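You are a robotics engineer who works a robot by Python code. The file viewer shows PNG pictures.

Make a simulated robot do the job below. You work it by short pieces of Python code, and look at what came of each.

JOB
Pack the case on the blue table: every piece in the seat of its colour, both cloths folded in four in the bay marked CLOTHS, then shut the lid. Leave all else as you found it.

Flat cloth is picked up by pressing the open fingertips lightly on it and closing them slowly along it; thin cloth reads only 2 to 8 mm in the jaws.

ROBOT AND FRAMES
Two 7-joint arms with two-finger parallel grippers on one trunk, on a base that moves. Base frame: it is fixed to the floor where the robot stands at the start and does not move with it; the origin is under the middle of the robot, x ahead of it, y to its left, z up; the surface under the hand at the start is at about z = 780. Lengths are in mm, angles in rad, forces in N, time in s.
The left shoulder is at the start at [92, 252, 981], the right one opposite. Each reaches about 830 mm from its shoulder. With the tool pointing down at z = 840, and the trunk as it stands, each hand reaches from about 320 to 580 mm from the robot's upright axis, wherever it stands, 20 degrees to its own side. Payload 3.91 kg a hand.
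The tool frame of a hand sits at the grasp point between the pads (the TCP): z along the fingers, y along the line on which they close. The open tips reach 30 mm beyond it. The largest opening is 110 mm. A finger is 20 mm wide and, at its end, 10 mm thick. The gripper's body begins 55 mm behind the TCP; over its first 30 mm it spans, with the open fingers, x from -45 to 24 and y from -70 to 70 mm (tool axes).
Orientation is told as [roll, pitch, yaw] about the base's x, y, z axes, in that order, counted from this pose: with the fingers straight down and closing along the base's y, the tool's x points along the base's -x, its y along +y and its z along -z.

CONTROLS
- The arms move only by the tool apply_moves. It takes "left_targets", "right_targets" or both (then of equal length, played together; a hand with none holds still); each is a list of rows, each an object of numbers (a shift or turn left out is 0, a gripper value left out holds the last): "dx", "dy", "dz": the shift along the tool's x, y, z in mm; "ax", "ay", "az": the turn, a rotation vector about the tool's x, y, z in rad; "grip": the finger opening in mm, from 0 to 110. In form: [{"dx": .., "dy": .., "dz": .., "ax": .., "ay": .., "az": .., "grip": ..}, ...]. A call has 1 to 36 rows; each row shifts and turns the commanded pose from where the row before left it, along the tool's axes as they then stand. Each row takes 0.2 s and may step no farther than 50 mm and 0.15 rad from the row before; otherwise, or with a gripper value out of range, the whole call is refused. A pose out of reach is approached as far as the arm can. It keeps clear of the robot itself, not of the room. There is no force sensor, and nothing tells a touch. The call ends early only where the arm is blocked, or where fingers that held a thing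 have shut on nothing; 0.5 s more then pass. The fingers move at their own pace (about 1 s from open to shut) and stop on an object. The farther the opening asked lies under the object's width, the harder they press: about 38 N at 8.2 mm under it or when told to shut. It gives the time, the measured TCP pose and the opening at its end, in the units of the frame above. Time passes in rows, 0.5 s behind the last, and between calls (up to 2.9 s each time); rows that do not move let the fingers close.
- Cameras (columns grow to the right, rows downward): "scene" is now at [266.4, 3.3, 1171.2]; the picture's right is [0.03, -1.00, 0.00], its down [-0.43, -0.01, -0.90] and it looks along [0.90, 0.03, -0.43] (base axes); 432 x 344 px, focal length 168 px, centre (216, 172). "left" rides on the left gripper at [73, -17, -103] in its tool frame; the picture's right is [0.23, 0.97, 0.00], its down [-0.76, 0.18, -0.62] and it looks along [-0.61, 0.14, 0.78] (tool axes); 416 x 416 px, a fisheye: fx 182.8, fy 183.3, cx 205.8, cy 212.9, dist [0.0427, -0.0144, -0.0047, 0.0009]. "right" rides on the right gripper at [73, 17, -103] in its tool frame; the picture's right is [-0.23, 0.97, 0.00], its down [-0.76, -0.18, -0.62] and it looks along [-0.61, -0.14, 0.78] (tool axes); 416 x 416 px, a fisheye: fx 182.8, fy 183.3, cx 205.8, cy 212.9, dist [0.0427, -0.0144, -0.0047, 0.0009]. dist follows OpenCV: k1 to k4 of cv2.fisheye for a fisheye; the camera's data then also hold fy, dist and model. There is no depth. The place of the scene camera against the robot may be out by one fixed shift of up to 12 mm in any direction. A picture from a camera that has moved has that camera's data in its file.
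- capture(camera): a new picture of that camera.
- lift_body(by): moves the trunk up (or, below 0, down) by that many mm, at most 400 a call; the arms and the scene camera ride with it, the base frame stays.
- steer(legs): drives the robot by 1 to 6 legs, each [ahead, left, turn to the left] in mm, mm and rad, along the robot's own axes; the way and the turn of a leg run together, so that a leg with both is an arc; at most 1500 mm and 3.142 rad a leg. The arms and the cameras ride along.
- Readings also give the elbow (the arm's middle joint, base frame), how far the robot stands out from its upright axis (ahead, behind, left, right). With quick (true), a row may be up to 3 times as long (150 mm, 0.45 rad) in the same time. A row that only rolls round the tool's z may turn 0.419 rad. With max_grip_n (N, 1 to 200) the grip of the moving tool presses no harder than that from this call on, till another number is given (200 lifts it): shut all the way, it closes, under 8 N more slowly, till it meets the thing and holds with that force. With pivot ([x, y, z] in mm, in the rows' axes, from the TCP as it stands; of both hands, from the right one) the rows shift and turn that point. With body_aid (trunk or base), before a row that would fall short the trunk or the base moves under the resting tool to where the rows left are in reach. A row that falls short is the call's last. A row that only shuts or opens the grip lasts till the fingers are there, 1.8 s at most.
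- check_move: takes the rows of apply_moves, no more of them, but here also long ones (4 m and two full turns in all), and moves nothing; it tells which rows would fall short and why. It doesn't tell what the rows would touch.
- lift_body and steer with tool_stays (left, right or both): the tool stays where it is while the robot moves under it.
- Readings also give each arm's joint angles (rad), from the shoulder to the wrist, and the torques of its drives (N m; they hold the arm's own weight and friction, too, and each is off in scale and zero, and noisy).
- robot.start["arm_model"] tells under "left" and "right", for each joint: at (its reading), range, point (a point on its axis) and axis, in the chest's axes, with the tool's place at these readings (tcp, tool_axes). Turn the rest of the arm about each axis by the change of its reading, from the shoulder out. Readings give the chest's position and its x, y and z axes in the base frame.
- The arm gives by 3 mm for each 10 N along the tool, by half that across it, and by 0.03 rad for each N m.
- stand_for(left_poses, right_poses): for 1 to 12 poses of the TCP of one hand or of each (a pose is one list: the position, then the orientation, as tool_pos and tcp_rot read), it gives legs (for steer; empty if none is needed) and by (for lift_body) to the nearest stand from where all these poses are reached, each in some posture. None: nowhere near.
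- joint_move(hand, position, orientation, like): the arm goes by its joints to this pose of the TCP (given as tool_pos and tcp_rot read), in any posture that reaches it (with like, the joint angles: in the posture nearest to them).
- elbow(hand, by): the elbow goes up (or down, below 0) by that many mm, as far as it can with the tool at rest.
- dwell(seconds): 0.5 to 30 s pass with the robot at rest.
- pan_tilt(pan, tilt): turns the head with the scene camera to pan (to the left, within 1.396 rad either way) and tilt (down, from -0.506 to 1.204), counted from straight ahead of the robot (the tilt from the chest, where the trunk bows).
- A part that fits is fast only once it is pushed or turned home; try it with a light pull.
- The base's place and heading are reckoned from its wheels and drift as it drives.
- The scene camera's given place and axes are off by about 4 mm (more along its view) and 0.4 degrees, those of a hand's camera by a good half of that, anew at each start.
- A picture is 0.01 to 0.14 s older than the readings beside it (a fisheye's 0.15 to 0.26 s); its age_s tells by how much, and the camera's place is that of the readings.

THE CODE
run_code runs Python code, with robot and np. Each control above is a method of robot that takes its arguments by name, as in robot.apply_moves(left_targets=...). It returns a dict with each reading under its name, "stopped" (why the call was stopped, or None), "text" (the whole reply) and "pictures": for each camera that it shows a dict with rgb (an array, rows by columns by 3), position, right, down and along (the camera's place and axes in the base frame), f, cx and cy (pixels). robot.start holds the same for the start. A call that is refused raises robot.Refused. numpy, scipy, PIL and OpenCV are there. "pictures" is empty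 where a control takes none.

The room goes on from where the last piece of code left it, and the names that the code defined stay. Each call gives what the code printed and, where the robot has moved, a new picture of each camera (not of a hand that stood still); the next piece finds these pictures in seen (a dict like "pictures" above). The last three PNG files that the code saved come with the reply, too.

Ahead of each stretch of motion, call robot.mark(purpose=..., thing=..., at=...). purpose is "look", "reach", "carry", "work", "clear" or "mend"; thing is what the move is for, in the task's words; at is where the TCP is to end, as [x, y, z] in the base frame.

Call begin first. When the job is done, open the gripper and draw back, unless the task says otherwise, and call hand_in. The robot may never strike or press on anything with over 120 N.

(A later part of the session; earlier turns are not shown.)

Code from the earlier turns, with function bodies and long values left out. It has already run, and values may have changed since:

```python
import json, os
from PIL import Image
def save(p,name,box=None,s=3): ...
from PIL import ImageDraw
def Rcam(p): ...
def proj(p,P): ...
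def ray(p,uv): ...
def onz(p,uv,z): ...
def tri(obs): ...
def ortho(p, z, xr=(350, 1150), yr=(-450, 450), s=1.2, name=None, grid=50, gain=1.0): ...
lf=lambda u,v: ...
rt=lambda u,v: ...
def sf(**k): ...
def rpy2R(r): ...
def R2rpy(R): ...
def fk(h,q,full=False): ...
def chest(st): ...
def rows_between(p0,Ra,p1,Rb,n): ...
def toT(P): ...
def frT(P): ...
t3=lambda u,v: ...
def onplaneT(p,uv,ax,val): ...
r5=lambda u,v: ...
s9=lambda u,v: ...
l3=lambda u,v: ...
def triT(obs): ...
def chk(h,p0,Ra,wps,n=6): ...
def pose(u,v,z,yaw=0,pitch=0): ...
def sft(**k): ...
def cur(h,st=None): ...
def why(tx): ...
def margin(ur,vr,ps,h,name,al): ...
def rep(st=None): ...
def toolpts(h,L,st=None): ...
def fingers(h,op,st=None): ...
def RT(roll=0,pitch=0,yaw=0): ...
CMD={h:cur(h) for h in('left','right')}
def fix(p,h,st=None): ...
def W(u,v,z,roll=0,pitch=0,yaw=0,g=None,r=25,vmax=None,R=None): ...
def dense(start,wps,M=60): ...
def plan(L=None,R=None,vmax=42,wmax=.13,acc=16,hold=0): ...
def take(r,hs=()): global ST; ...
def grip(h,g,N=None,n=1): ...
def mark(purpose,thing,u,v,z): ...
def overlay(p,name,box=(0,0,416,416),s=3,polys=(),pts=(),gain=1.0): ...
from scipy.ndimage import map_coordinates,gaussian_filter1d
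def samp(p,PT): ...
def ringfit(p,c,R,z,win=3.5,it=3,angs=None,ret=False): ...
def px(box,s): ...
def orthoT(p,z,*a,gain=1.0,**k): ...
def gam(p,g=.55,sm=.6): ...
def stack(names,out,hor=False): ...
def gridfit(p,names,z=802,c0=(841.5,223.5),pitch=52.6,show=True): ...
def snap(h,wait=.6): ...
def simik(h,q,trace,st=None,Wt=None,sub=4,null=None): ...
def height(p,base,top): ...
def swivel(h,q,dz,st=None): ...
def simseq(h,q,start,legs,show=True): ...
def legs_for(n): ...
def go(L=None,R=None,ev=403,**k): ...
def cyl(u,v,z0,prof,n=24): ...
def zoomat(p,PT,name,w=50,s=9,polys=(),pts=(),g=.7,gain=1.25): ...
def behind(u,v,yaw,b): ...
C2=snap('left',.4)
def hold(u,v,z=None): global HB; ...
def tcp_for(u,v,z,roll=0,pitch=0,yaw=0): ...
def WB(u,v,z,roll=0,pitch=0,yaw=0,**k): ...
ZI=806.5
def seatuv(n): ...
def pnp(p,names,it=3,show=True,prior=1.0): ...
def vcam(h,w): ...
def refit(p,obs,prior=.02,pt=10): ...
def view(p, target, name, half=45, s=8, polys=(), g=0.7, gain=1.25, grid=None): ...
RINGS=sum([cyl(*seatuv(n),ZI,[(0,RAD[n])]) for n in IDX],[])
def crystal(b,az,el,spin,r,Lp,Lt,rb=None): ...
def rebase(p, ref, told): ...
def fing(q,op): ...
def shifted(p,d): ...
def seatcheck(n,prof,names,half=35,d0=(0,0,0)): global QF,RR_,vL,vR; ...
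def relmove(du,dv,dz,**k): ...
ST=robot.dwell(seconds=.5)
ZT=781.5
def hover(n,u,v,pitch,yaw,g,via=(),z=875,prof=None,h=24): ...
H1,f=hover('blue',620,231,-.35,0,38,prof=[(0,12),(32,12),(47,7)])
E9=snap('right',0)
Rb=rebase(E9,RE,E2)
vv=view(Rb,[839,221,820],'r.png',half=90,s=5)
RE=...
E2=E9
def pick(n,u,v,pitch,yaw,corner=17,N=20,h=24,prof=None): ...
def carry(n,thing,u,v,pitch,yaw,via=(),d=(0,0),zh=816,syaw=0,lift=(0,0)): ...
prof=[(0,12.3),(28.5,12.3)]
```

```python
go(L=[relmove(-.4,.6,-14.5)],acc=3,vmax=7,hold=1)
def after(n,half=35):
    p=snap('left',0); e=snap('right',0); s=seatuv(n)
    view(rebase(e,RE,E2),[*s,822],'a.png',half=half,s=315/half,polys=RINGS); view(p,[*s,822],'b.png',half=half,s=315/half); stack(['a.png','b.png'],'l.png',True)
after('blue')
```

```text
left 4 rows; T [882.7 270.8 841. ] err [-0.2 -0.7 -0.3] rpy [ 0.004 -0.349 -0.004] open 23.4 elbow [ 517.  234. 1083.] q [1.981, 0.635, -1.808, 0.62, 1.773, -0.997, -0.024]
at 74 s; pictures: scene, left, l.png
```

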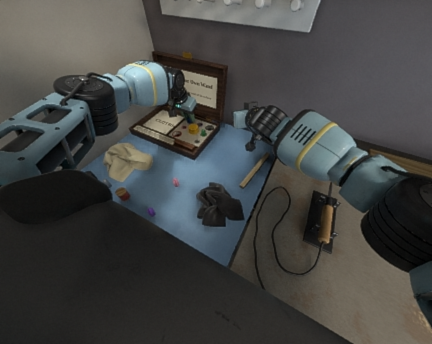

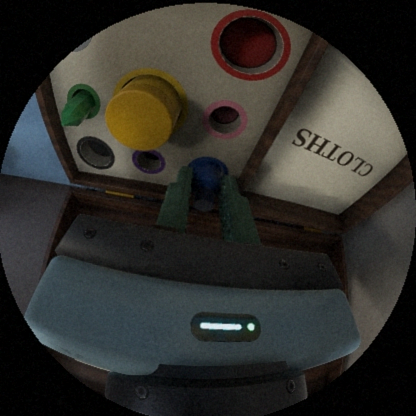

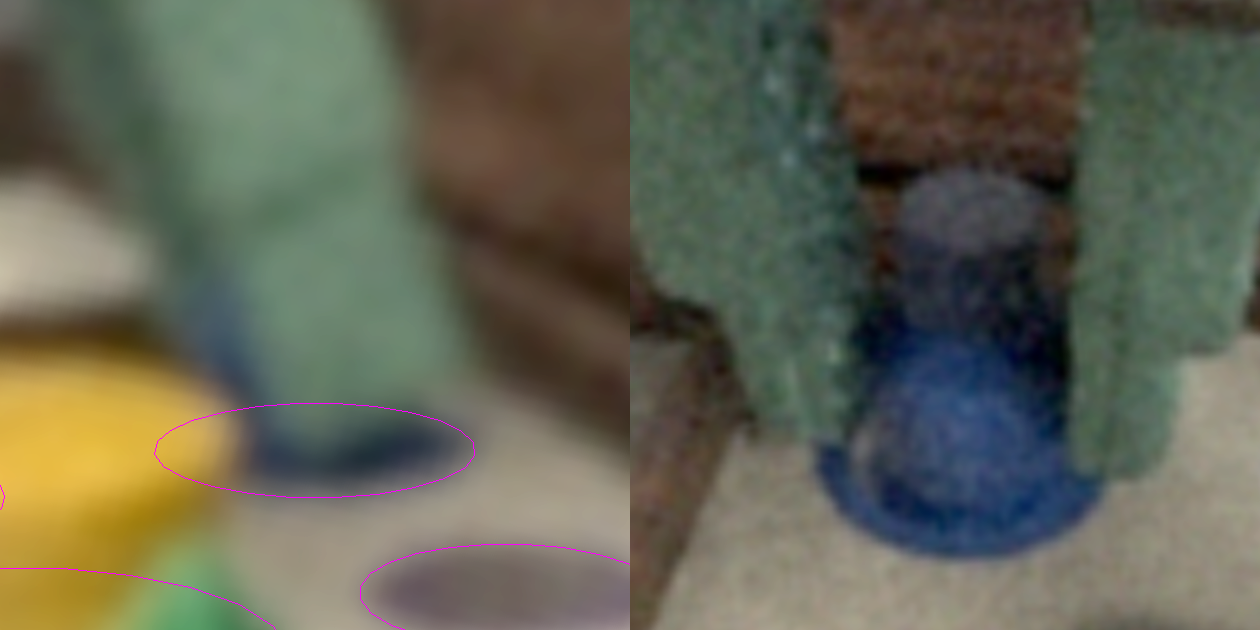

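```python
mark('clear','blue bottle',870,271,900)
grip('left',31)
mark('reach','pink crystal',577,131,831)
prof=[(0,7.5),(29,8.7),(41,.3)]
H3,f=hover('pink',582,131,-.2,.07,32,via=[W(880,271,895,pitch=-.35,r=25)],prof=prof)
orthoT(gam(C2,.7),812,(440,480),(110,150),10,'a.png',gain=1.3,grid=10); orthoT(gam(H1,.7),812,(562,602),(111,151),10,'b.png',gain=1.3,grid=10); stack(['a.png','b.png'],'l2.png',True)
e=snap('right',0); view(rebase(e,RE,E2),[860,240,820],'r.png',half=70,s=5,polys=RINGS)
```

```text
open [30.4] None
left 14 rows; T [576.8 129.7 874.5] err [-0.3 -1.  -0.5] rpy [ 0.005 -0.195  0.073] open 30.4 elbow [ 365.  370. 1131.] q [2.285, 1.253, -2.011, 2.295, 1.279, -1.274, 1.168]
at 77 s; pictures: scene, left, l.png, l2.png, r.png
```

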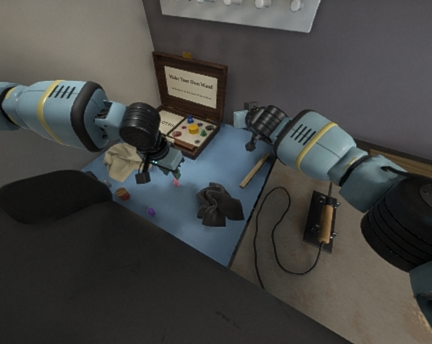

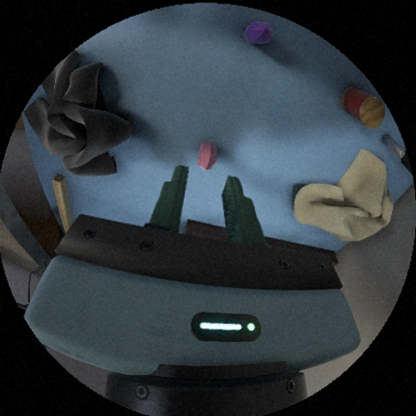

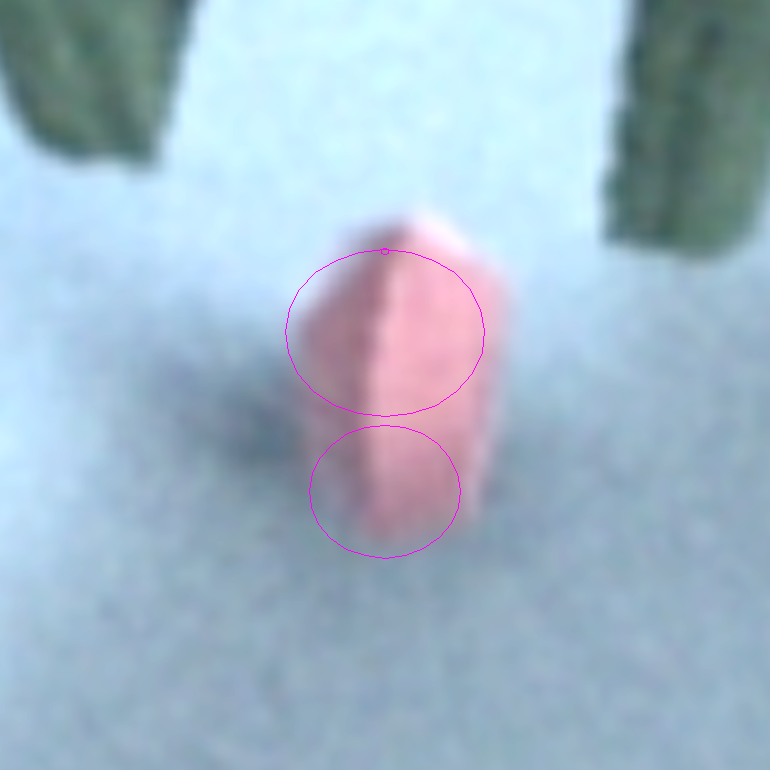

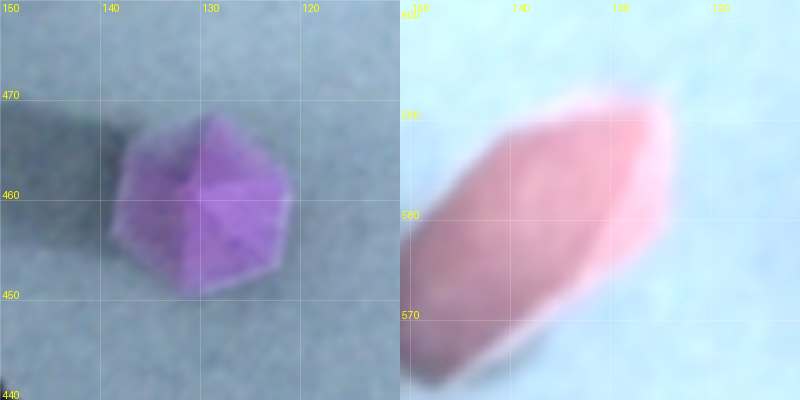

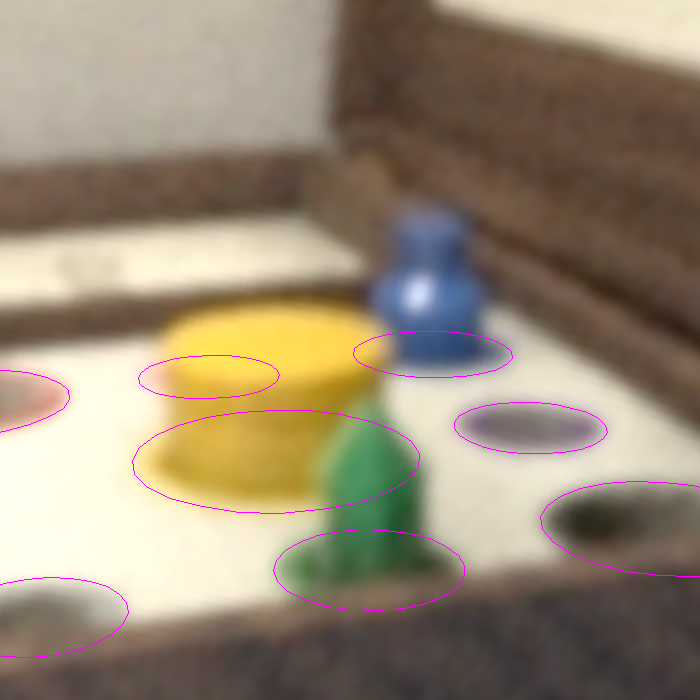

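```python
prof=[(0,8),(30,9.3),(43,.3)]
H4=pick('pink crystal',584,129.6,-.2,-.05,prof=prof,h=26,N=25,corner=18)
carry('pink','pink crystal',584,129.6,-.2,-.05,d=(1,0),zh=828)
b=seatcheck('pink',prof,['red','purple','grey','black','pink'],d0=(-1,0,1.5))
```

```text
left 4 rows; T [578.6 128.9 830.2] err [-0.1 -0.9 -0.7] rpy [-0.    -0.195 -0.047] open 30.4 elbow [ 371.  367. 1117.] q [2.18, 1.234, -2.047, 2.248, 1.18, -1.159, 1.063]
open [17.6] None
base in tool [ 4.1  0.  48.8]
left 13 rows; T [833.4 272.6 876.4] err [-0.9 -0.5 -0.3] rpy [ 0.    -0.201 -0.001] open 17.6 elbow [ 492.  274. 1119.] q [2.119, 0.775, -1.897, 0.895, 1.763, -1.168, 0.106]
pnp shift [1.3 0.9 1.3] rot [-0.     0.014  0.004] rms 0.2 [('red', np.float64(-0.1)), ('purple', np.float64(-0.3)), ('grey', np.float64(-0.0)), ('black', np.float64(-0.4)), ('pink', np.float64(-0.6))]
base [838.7 273.5 830.4] seat [839.  273.2] diff [ 0.3 -0.4]
at 82 s; pictures: scene, left, p.png, l2.png
```

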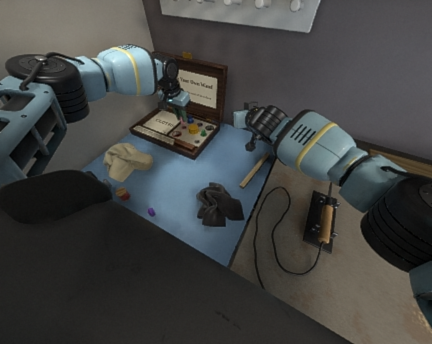

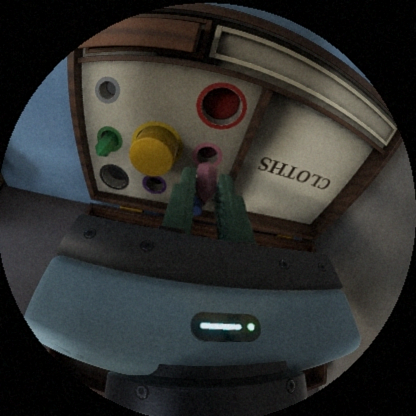

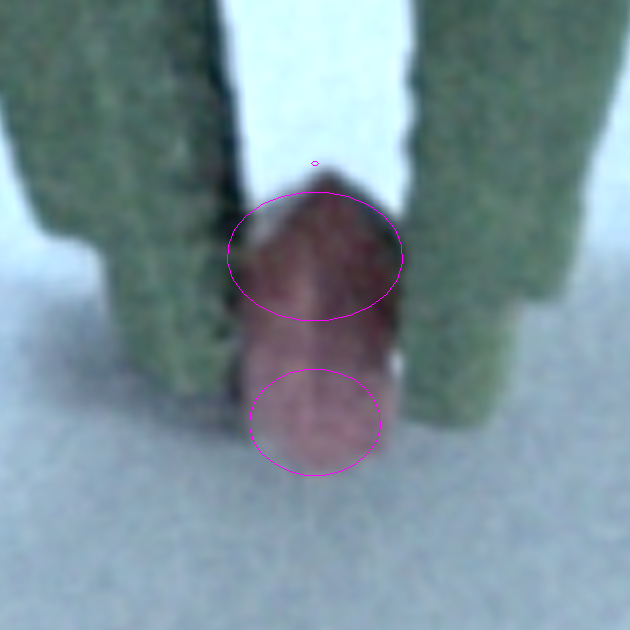

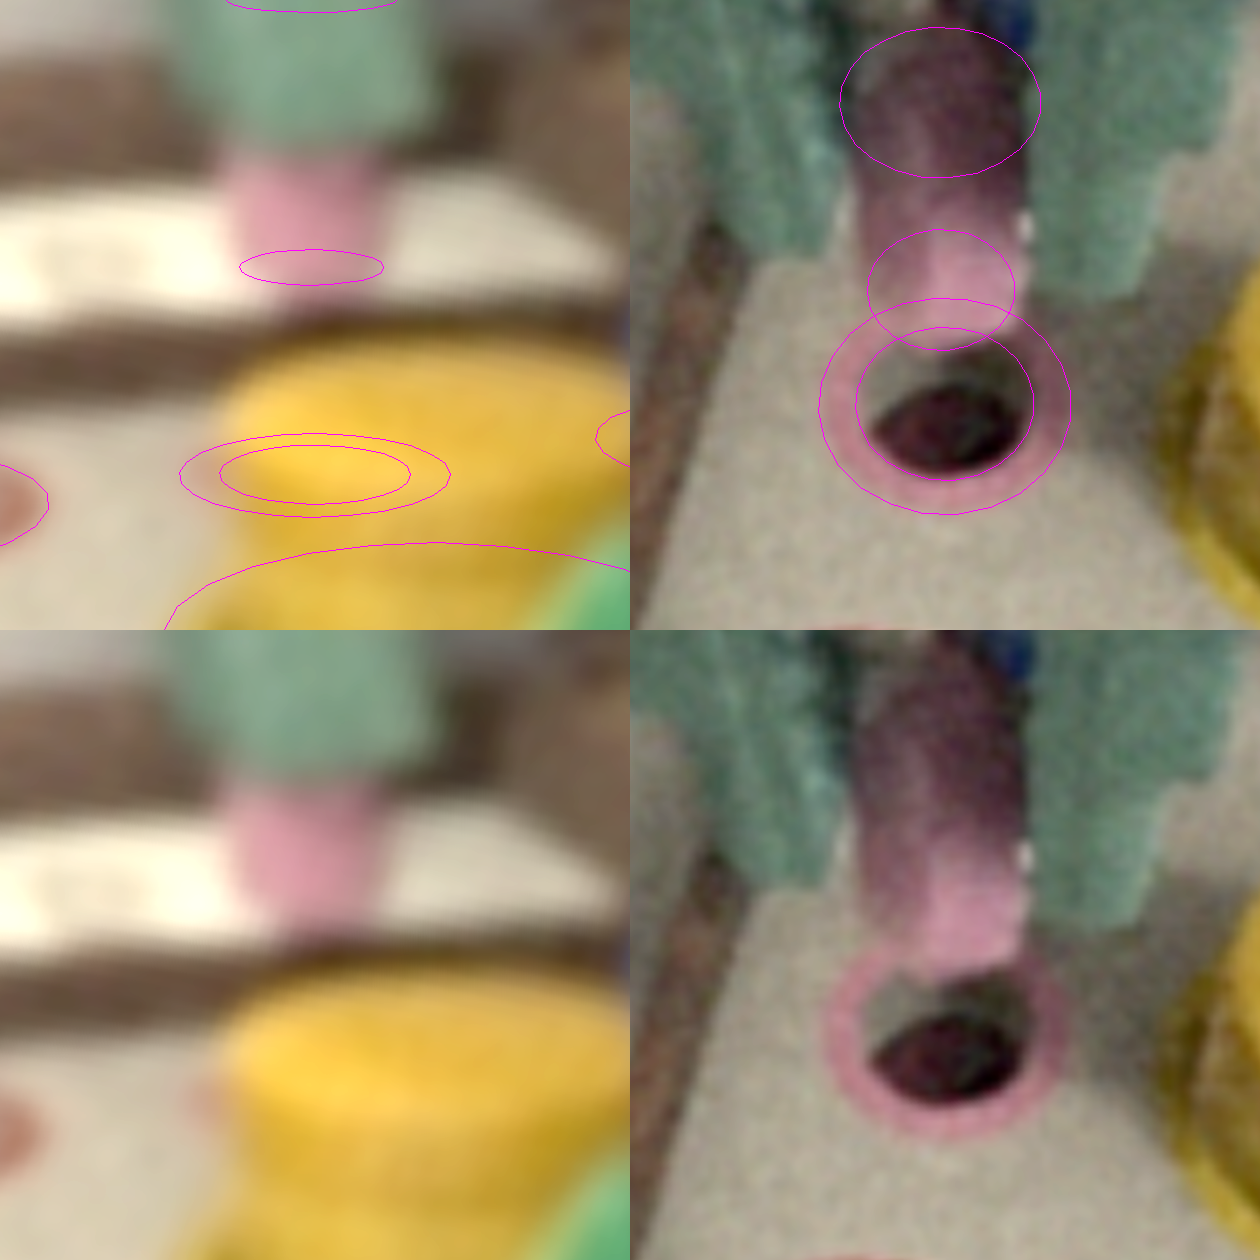

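```python
def lin(p): return (np.asarray(p['rgb']).astype(float)/255)**2.2
def sampl(p,PT):
    uv=proj(p,frT(PT)); a=np.asarray(p['rgb']).astype(float)
    return np.stack([map_coordinates(a[...,k],[uv[...,1],uv[...,0]],order=3,mode='nearest') for k in range(3)],-1)
def lateral(p,c,z,half=25,dz=1.5):
    c=np.array([*c,z],float); d=c-toT(p['position']); d[2]=0; d/=np.linalg.norm(d); r=np.array([d[1],-d[0],0]); s=np.arange(-half,half+.01,.25)
    return s,np.mean([sampl(p,c+s[:,None]*r+[0,0,k]) for k in np.linspace(-dz,dz,5)],0),r
def plot(curves,name,w=900,h=260):
    I=Image.new('RGB',(w,h*len(curves)),'white'); d=ImageDraw.Draw(I)
    for j,(t,s,Y) in enumerate(curves):
        X=(s-s[0])/(s[-1]-s[0])*(w-1)
        for g in range(int(np.ceil(s[0]/5))*5,int(s[-1])+1,5):
            x=(g-s[0])/(s[-1]-s[0])*(w-1); d.line([(x,j*h),(x,j*h+h)],fill=(150,150,150) if g==0 else (225,225,225)); d.text((x+2,j*h+h-12),str(g),fill='black')
        lo,hi=Y.min(),Y.max()
        for k,c in enumerate(('red','green','blue')): d.line(list(zip(X,j*h+h-15-(Y[:,k]-lo)/(hi-lo)*(h-30))),fill=c)
        d.text((5,j*h+2),t,fill='black')
    I.save(name)
cur_=[]
for n,hf in(('red',30),('purple',25),('grey',25)):
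    s,Y,r_=lateral(RR_,seatuv(n),ZI,hf,.5); cur_.append((n,s,Y))
s,Y,r_=lateral(RR_,seatuv('pink'),837,25); cur_.append(('piece',s,Y)); print(r_)
plot(cur_,'l.png')
```

```text
[ 0.972 -0.236  0.   ]
at 82 s; pictures: l.png
```

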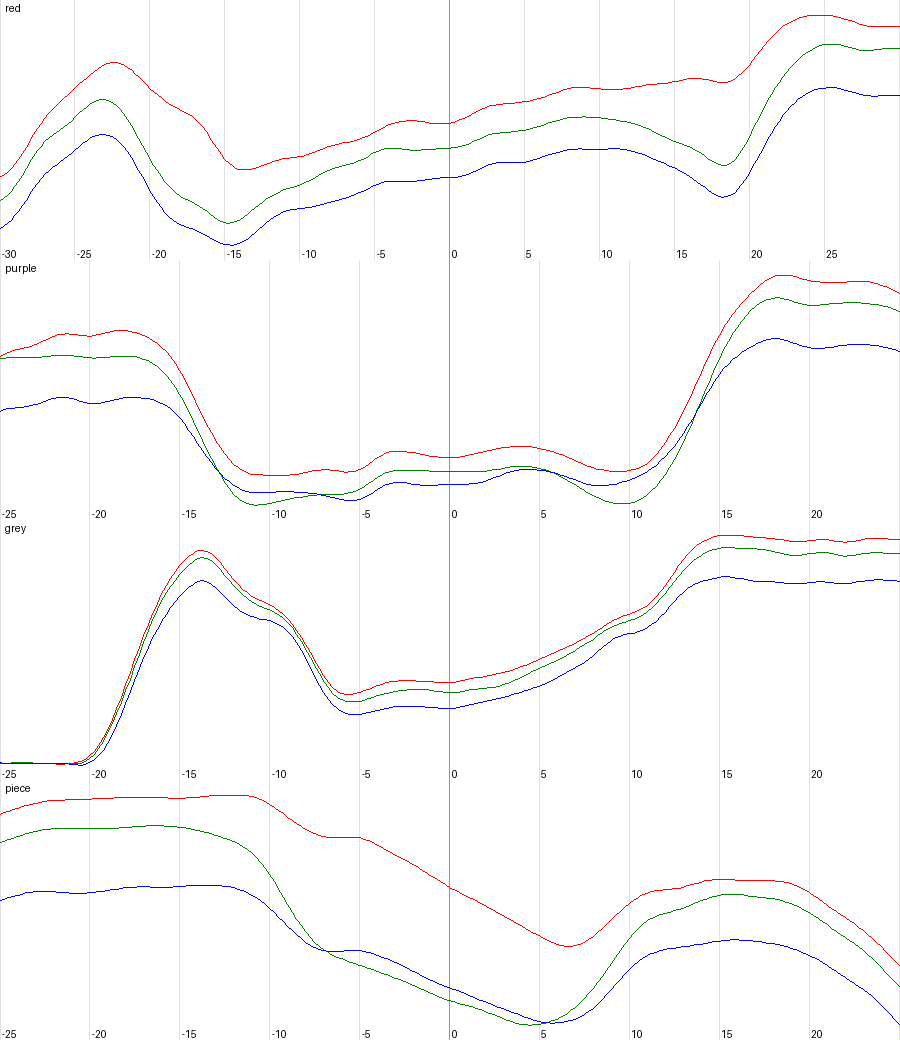

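```python
prof=[(0,8.9),(30,9.7)]
go(L=[relmove(0,-.4,-22)],acc=5,hold=2)
b=seatcheck('pink',prof,['red','purple','grey','black','pink'],d0=(0.3,.9,2.8),half=25)
```

```text
left 6 rows; T [833.7 272.8 854.4] err [-0.7  0.  -0.3] rpy [ 0.    -0.201 -0.001] open 17.6 elbow [ 495.  271. 1107.] q [2.072, 0.763, -1.885, 0.871, 1.759, -1.134, 0.096]
pnp shift [-1.2 -0.2 -0.8] rot [-0.002  0.013  0.005] rms 0.13 [('red', np.float64(-0.1)), ('purple', np.float64(-0.2)), ('grey', np.float64(-0.0)), ('black', np.float64(-0.3))]
base [837.8 273.5 807.6] seat [839.  273.2] diff [ 1.2 -0.3]
at 84 s; pictures: scene, left, l2.png
```

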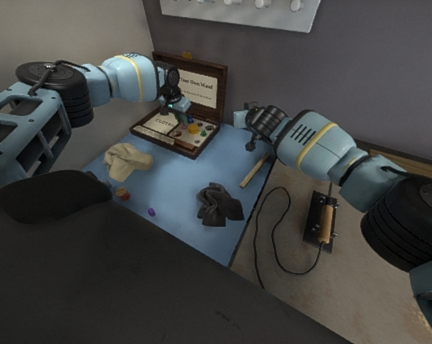

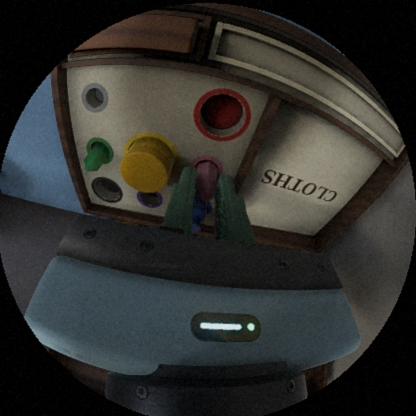

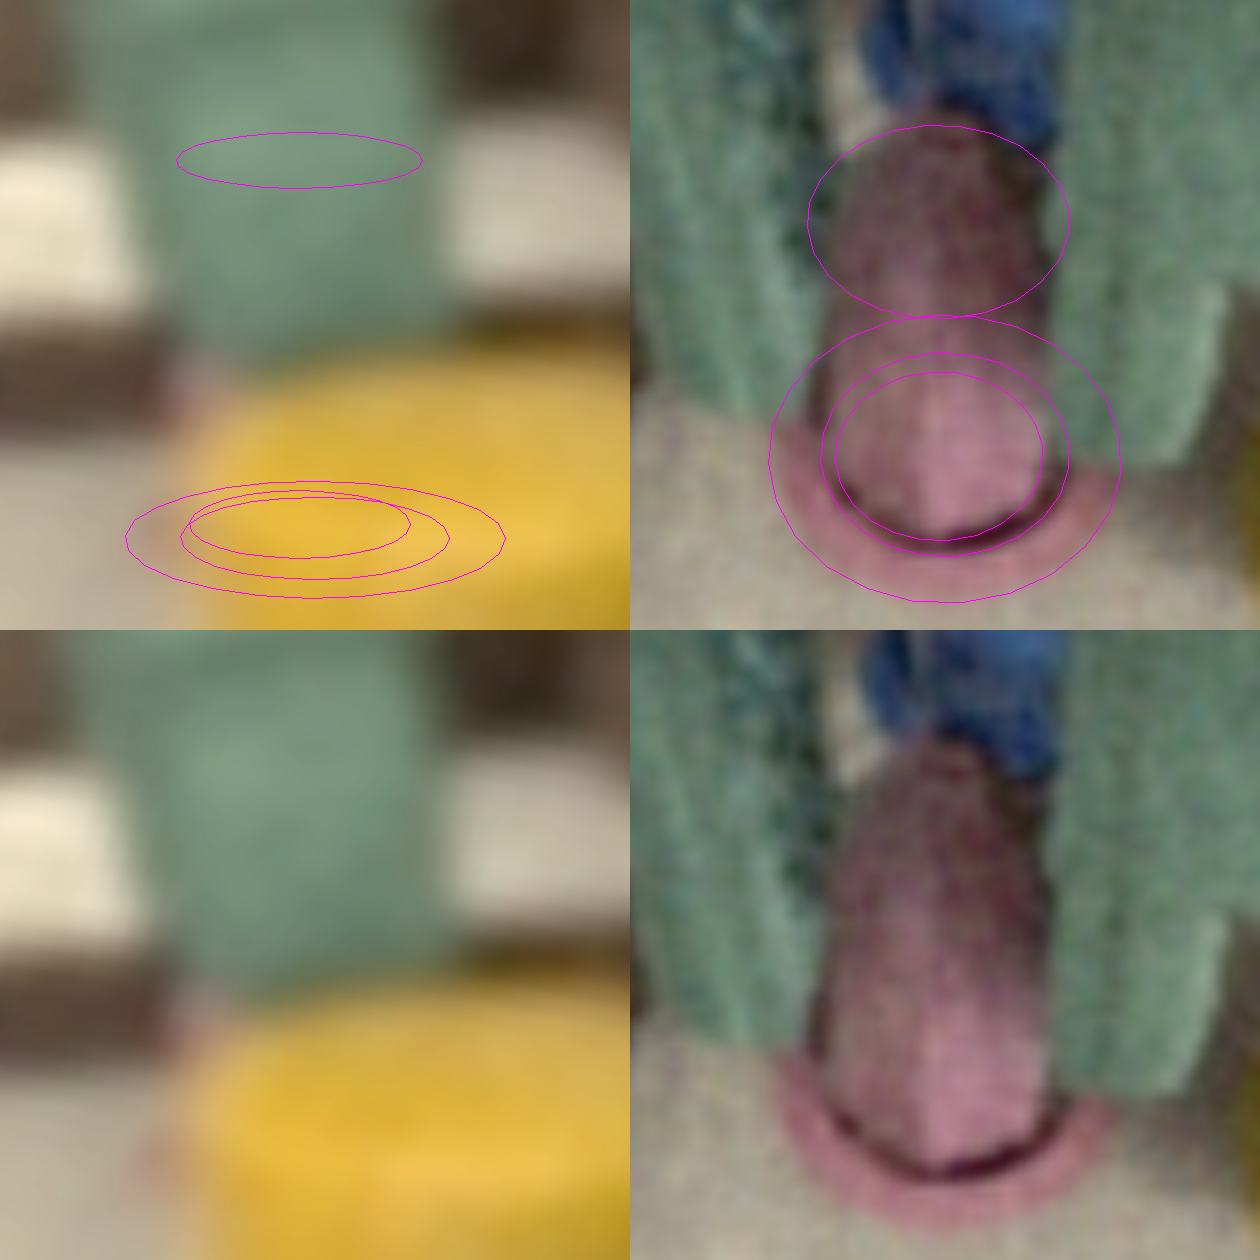

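```python
go(L=[relmove(.8,-.4,-1),relmove(.8,-.4,-13)],acc=3,vmax=7,hold=1)
after('pink',28)
```

```text
left 4 rows; T [834.4 272.1 840.8] err [-0.7 -0.3 -0.9] rpy [ 0.    -0.201 -0.001] open 17.6 elbow [ 497.  268. 1099.] q [2.042, 0.752, -1.878, 0.85, 1.758, -1.115, 0.089]
at 85 s; pictures: scene, left, l.png
```

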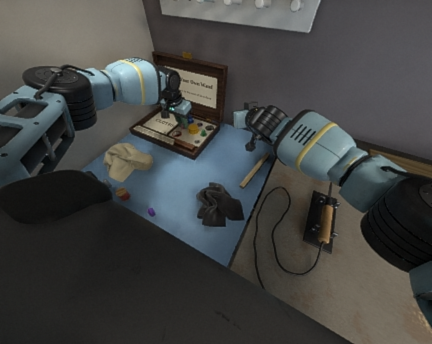

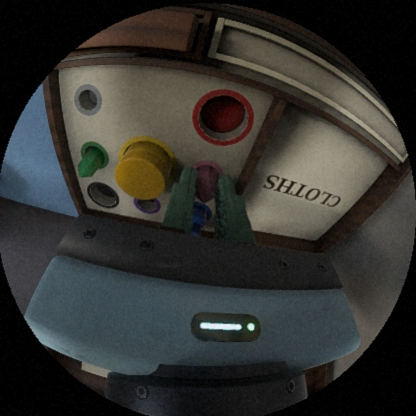

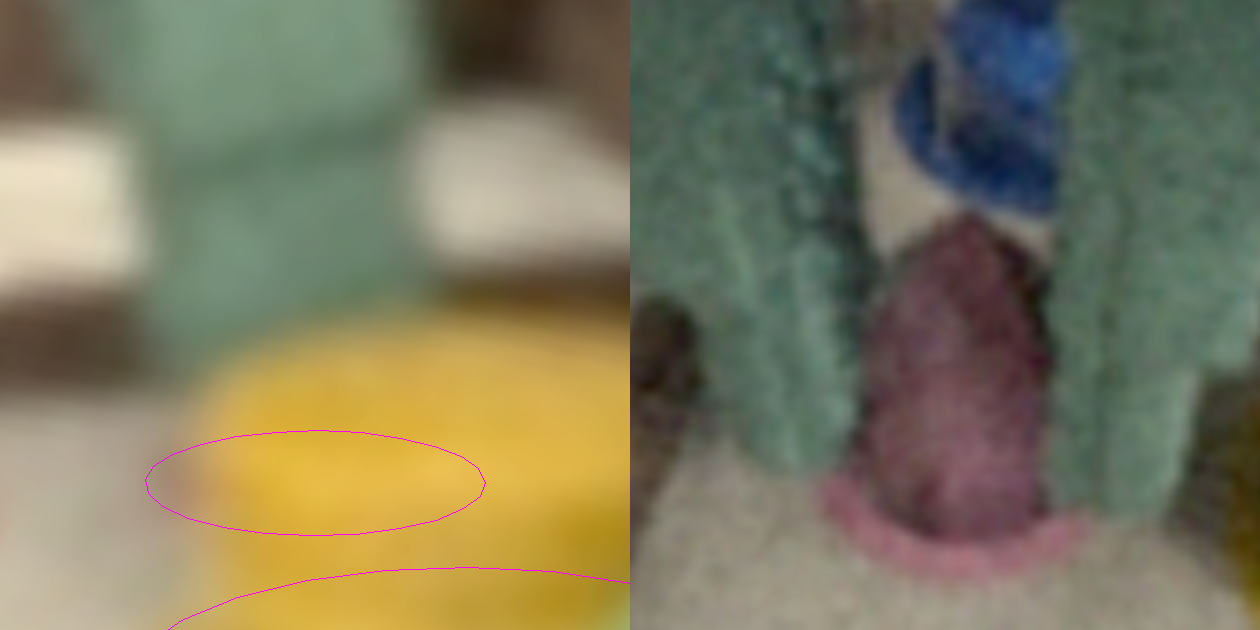

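```python
mark('clear','pink crystal',830,272,900)
grip('left',24)
mark('reach','purple crystal',458,137,832)
prof=[(0,8.5),(29,9.5),(41,.3)]
a,b_=behind(461,131,-1.19,26*np.tan(.3))
go(L=[W(834,272,895,pitch=-.2,r=25),W(560,165,890,pitch=-.3,yaw=-1.0,g=32,r=60),W(a,b_,864,pitch=-.3,yaw=-1.19)],hold=2)
H5=snap('left',0); f=view(H5,[461,131,ZT+20],'l.png',half=35,s=11,polys=cyl(461,131,ZT,prof))
e=snap('right',0); view(rebase(e,RE,E2),[860,240,820],'r.png',half=70,s=5,polys=RINGS)
```

```text
open [23.7] None
16 rows; left hand would fall short: row 14 (row 14: joint 4 at its end (1 is at the shoulder); short by 8.0 mm and 0.017 rad; the last pose is in reach with the trunk moved by 50.0 mm; with body_aid the robot looks for a place from which the rows are in reach)
Traceback (most recent call last):
  File "code72", line 7, in <module>
    go(L=[W(834,272,895,pitch=-.2,r=25),W(560,165,890,pitch=-.3,yaw=-1.0,g=32,r=60),W(a,b_,864,pitch=-.3,yaw=-1.19)],hold=2)
    ~~^^^^^^^^^^^^^^^^^^^^^^^^^^^^^^^^^^^^^^^^^^^^^^^^^^^^^^^^^^^^^^^^^^^^^^^^^^^^^^^^^^^^^^^^^^^^^^^^^^^^^^^^^^^^^^^^^^^^^^
  File "code35", line 11, in go
    return _go(L,R,**k)
  File "code18", line 53, in go
    if not dry: raise RuntimeError('not moved')
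                ^^^^^^^^^^^^^^^^^^^^^^^^^^^^^^^
RuntimeError: not moved
at 85 s; pictures: scene, left
```

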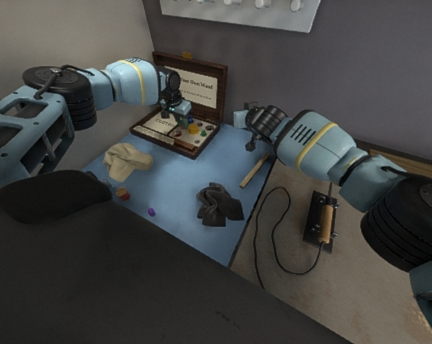

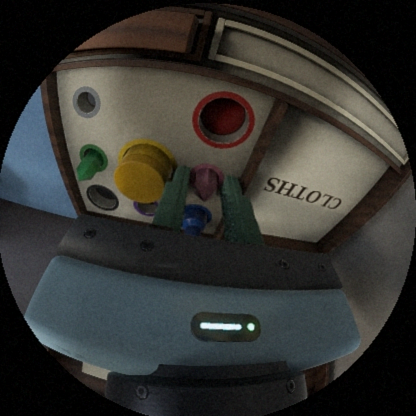

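```python
print(toT(ST['chest position']),ST['trunk travel left (down, up)'])
a,b_=behind(461,131,-2.24,26*np.tan(.3))
go(L=[W(834,272,895,pitch=-.2,r=25),W(560,150,890,pitch=-.3,yaw=-1.7,g=32,r=60),W(a,b_,872,pitch=-.3,yaw=-2.24)],hold=2)
H5=snap('left',0); f=view(H5,[461,131,ZT+20],'l.png',half=35,s=11,polys=cyl(461,131,ZT,prof))
e=snap('right',0); view(rebase(e,RE,E2),[860,240,820],'r.png',half=70,s=5,polys=RINGS)
```

```text
[ 212.651 -188.117 1125.1  ] [-380.0, 134.0]
left 23 rows; T [465.6 136.6 871.6] err [-0.4 -0.7 -0.4] rpy [ 0.    -0.297 -2.239] open 31.7 elbow [ 284.  394. 1109.] q [2.053, 1.511, -1.792, 2.365, 1.696, -1.351, -1.419]
at 90 s; pictures: scene, left, l.png, r.png
```

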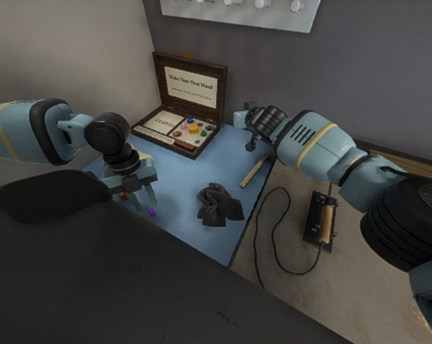

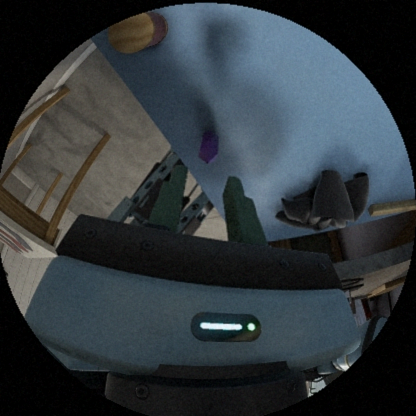

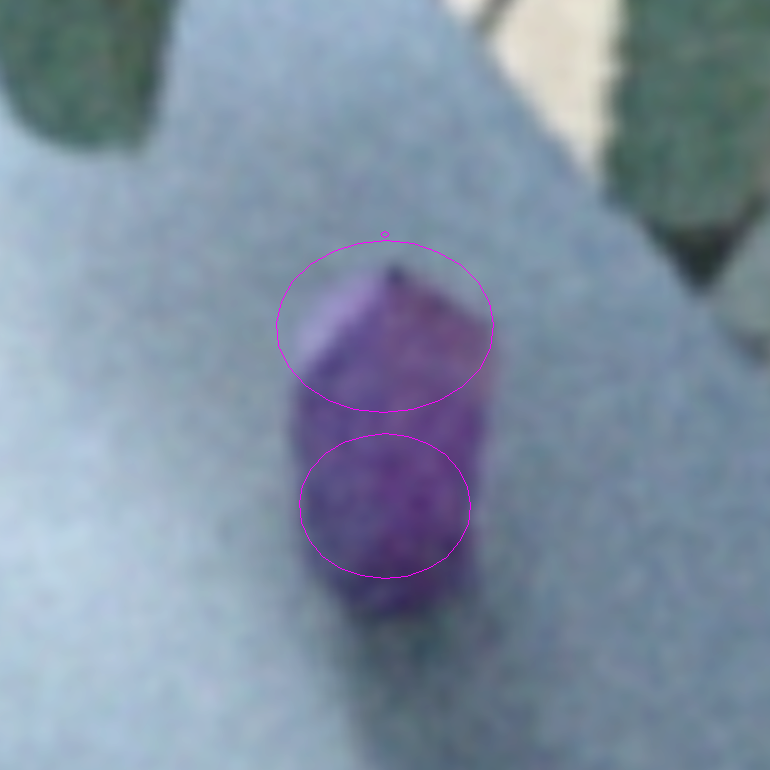

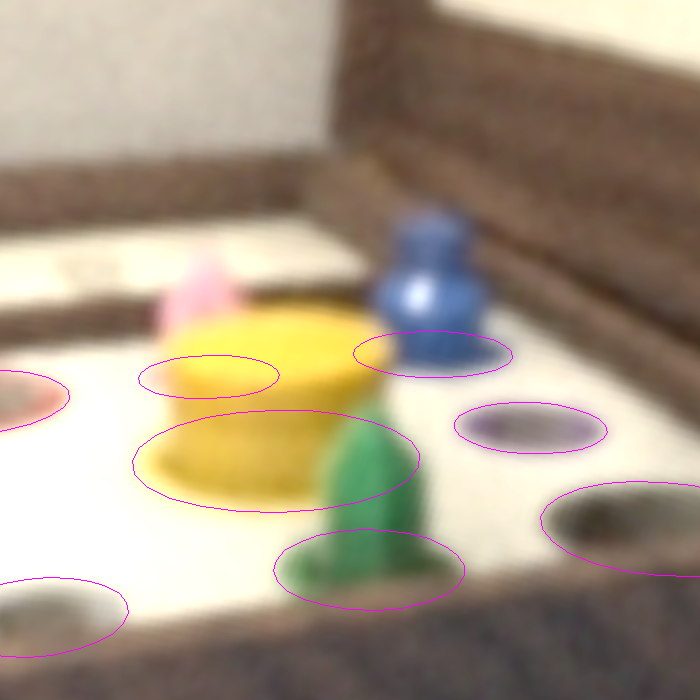

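```python
prof=[(0,8.7),(29,9.5),(41,.3)]
H6=pick('purple crystal',463,134.5,-.3,-2.24,prof=prof,h=26,N=25,corner=18)
carry('purple','purple crystal',463,134.5,-.3,-2.24,via=[WB(600,165,856,pitch=-.3,yaw=-1.4,r=60)],d=(1,-1),zh=816,lift=(6,0))
b=seatcheck('purple',prof,['red','purple','grey','black'],d0=(-1,1.5,2),half=28)
s,Y,r_=lateral(RR_,seatuv('purple'),b[2]+6,25); s2,Y2_,_=lateral(RR_,seatuv('purple'),ZI,25,.5); plot([('piece',s,Y),('ring',s2,Y2_)],'l3.png'); print(r_)
```

```text
left 4 rows; T [468.  139.5 830.9] err [ 0.  -1.3 -0.2] rpy [ 0.    -0.297 -2.239] open 31.7 elbow [ 294.  392. 1102.] q [1.958, 1.478, -1.841, 2.314, 1.606, -1.251, -1.447]
open [17.9] None
base in tool [ 7.6  0.  49.1]
left 24 rows; T [884.7 219.7 865.1] err [-0.2 -0.3 -0.1] rpy [ 0.002 -0.304  0.001] open 17.9 elbow [ 523.  228. 1091.] q [1.995, 0.609, -1.691, 0.728, 1.609, -1.117, 0.138]
pnp shift [ 1.8 -0.5  0.8] rot [0.001 0.008 0.005] rms 0.2 [('red', np.float64(-0.1)), ('purple', np.float64(-0.2)), ('grey', np.float64(-0.1)), ('black', np.float64(-0.3))]
base [892.6 220.9 818.7] seat [891.2 221. ] diff [-1.4  0.1]
[ 0.902 -0.431  0.   ]
at 97 s; pictures: scene, left, p.png, l2.png, l3.png
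```

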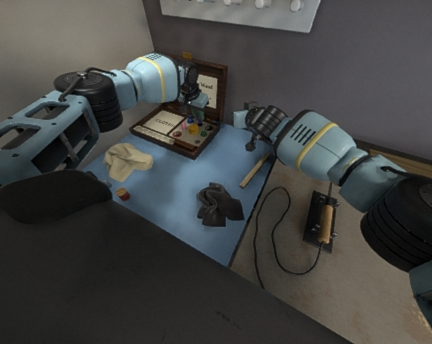

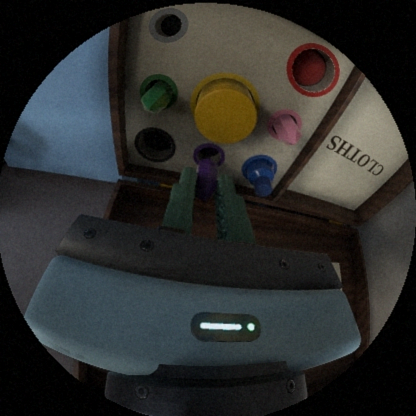

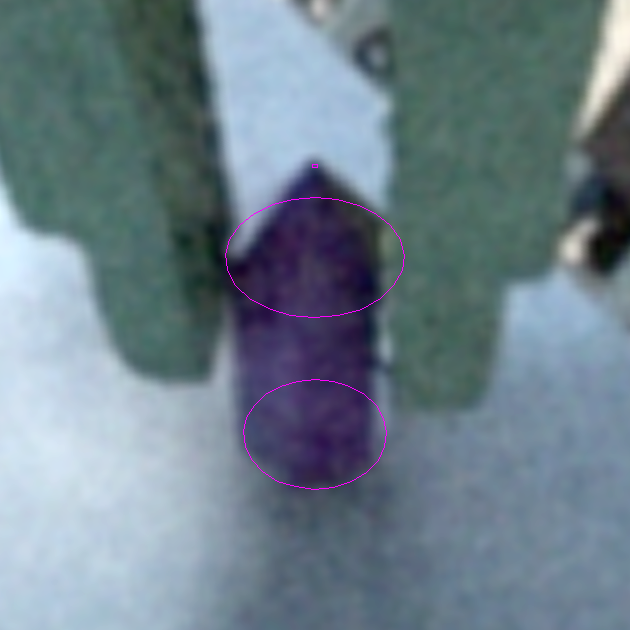

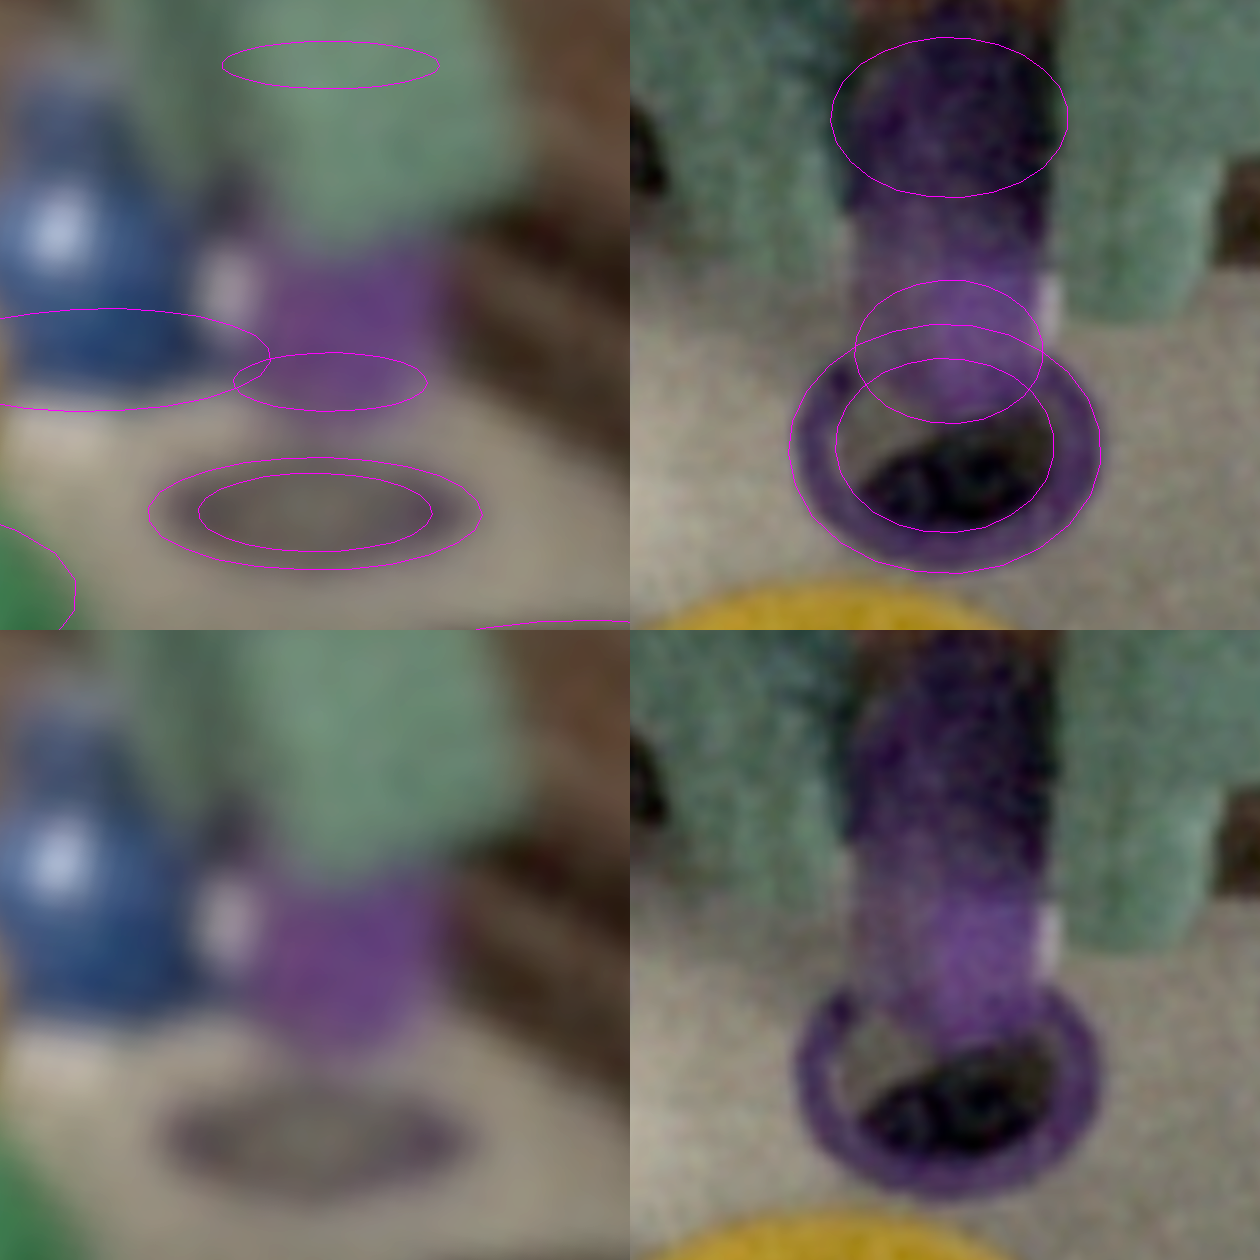

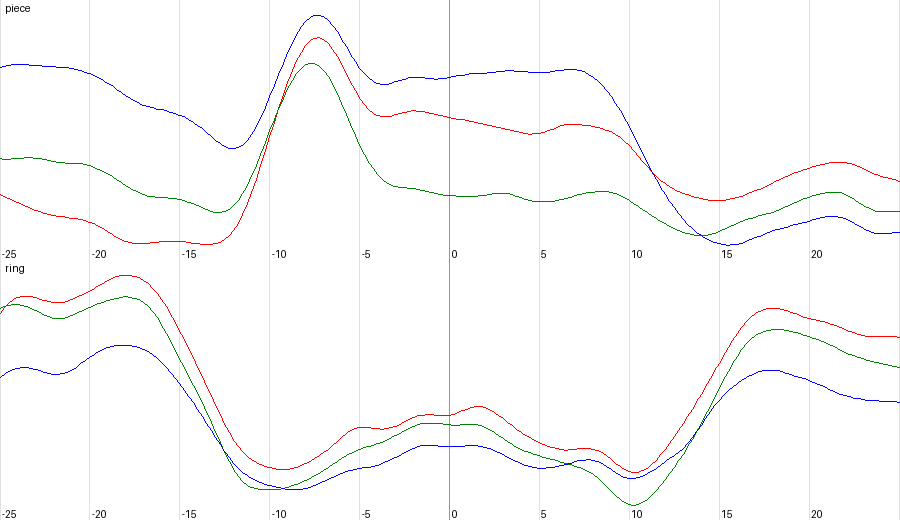

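```python
go(L=[relmove(-2.1,-.2,-10)],acc=4,hold=2)
b=seatcheck('purple',prof,['red','purple','grey','black'],d0=(.8,1,2.8),half=25)
s,Y,r_=lateral(RR_,seatuv('purple'),b[2]+5,25,1); plot([('piece',s,Y)],'l3.png')
```

```text
left 5 rows; T [883.  219.3 854.9] err [ 0.2 -0.5 -0.3] rpy [ 0.002 -0.304  0.001] open 17.9 elbow [ 523.  228. 1090.] q [1.993, 0.609, -1.742, 0.733, 1.646, -1.084, 0.141]
pnp shift [-0.3  0.  -0.8] rot [-0.001  0.01   0.004] rms 0.2 [('red', np.float64(-0.1)), ('purple', np.float64(0.2)), ('grey', np.float64(-0.1)), ('black', np.float64(-0.2))]
base [890.5 220.4 807.7] seat [891.2 221. ] diff [0.7 0.6]
at 98 s; pictures: scene, left, l2.png, l3.png
```

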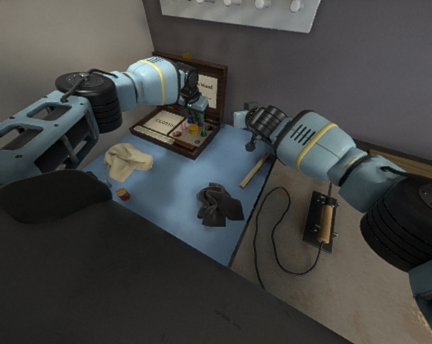

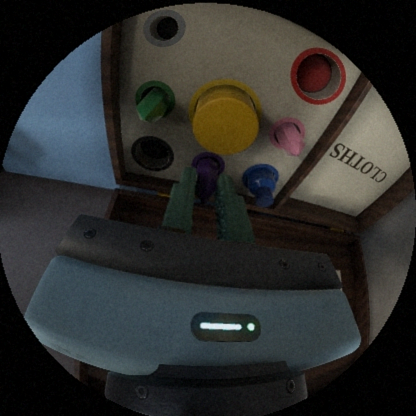

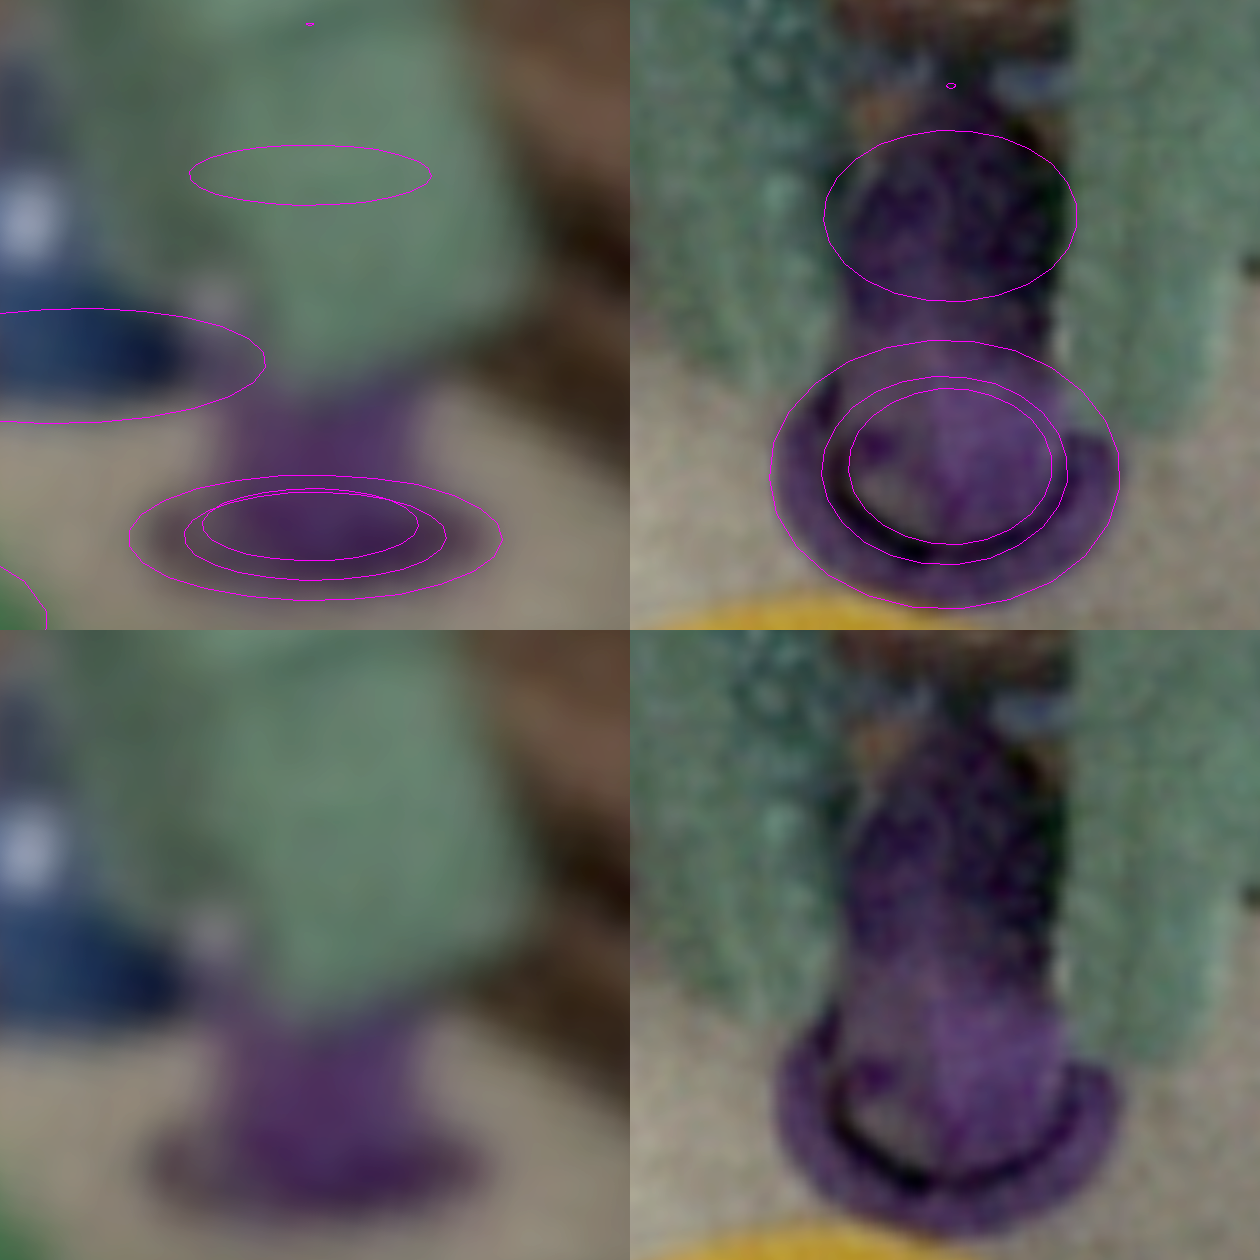

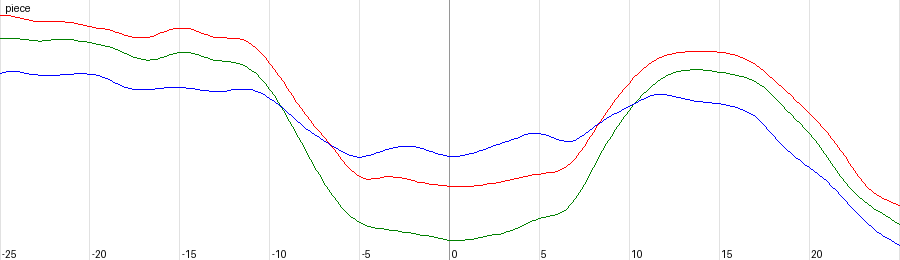

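```python
def insert(du,dv,dz):
    go(L=[relmove(du,dv,-1),relmove(du,dv,-dz)],acc=3,vmax=7)
    e=toT(cur('left')[0]-CMD['left'][0])[2]
    if e>1.6: raise RuntimeError('contact')
insert(0,.3,13)
mark('clear','purple crystal',875,220,900)
grip('left',24)
mark('reach','black piece',451,399,835)
prof=[(0,15),(35,15)]
H7,f=hover('black',458,404,-.3,.5,44,via=[W(880,219.5,897,pitch=-.3,r=25),W(650,340,900,pitch=-.3,yaw=.3,g=44,r=80)],prof=prof,z=872,h=28)
e=snap('right',0); view(rebase(e,RE,E2),[860,240,820],'r.png',half=70,s=5,polys=RINGS)
```

```text
left 3 rows; T [882.6 219.9 842.3] err [-0.2 -0.2  0.1] rpy [ 0.002 -0.302  0.001] open 17.9 elbow [ 523.  225. 1083.] q [1.969, 0.602, -1.735, 0.714, 1.642, -1.065, 0.133]
open [23.7] None
left 17 rows; T [449.4 398.4 871.7] err [-1.  -1.5 -0.3] rpy [ 0.002 -0.304  0.5  ] open 43.8 elbow [  93.  367. 1092.] q [2.18, 2.1, -1.843, 2.159, 1.248, -1.206, 0.627]
at 103 s; pictures: scene, left, l.png, r.png
```

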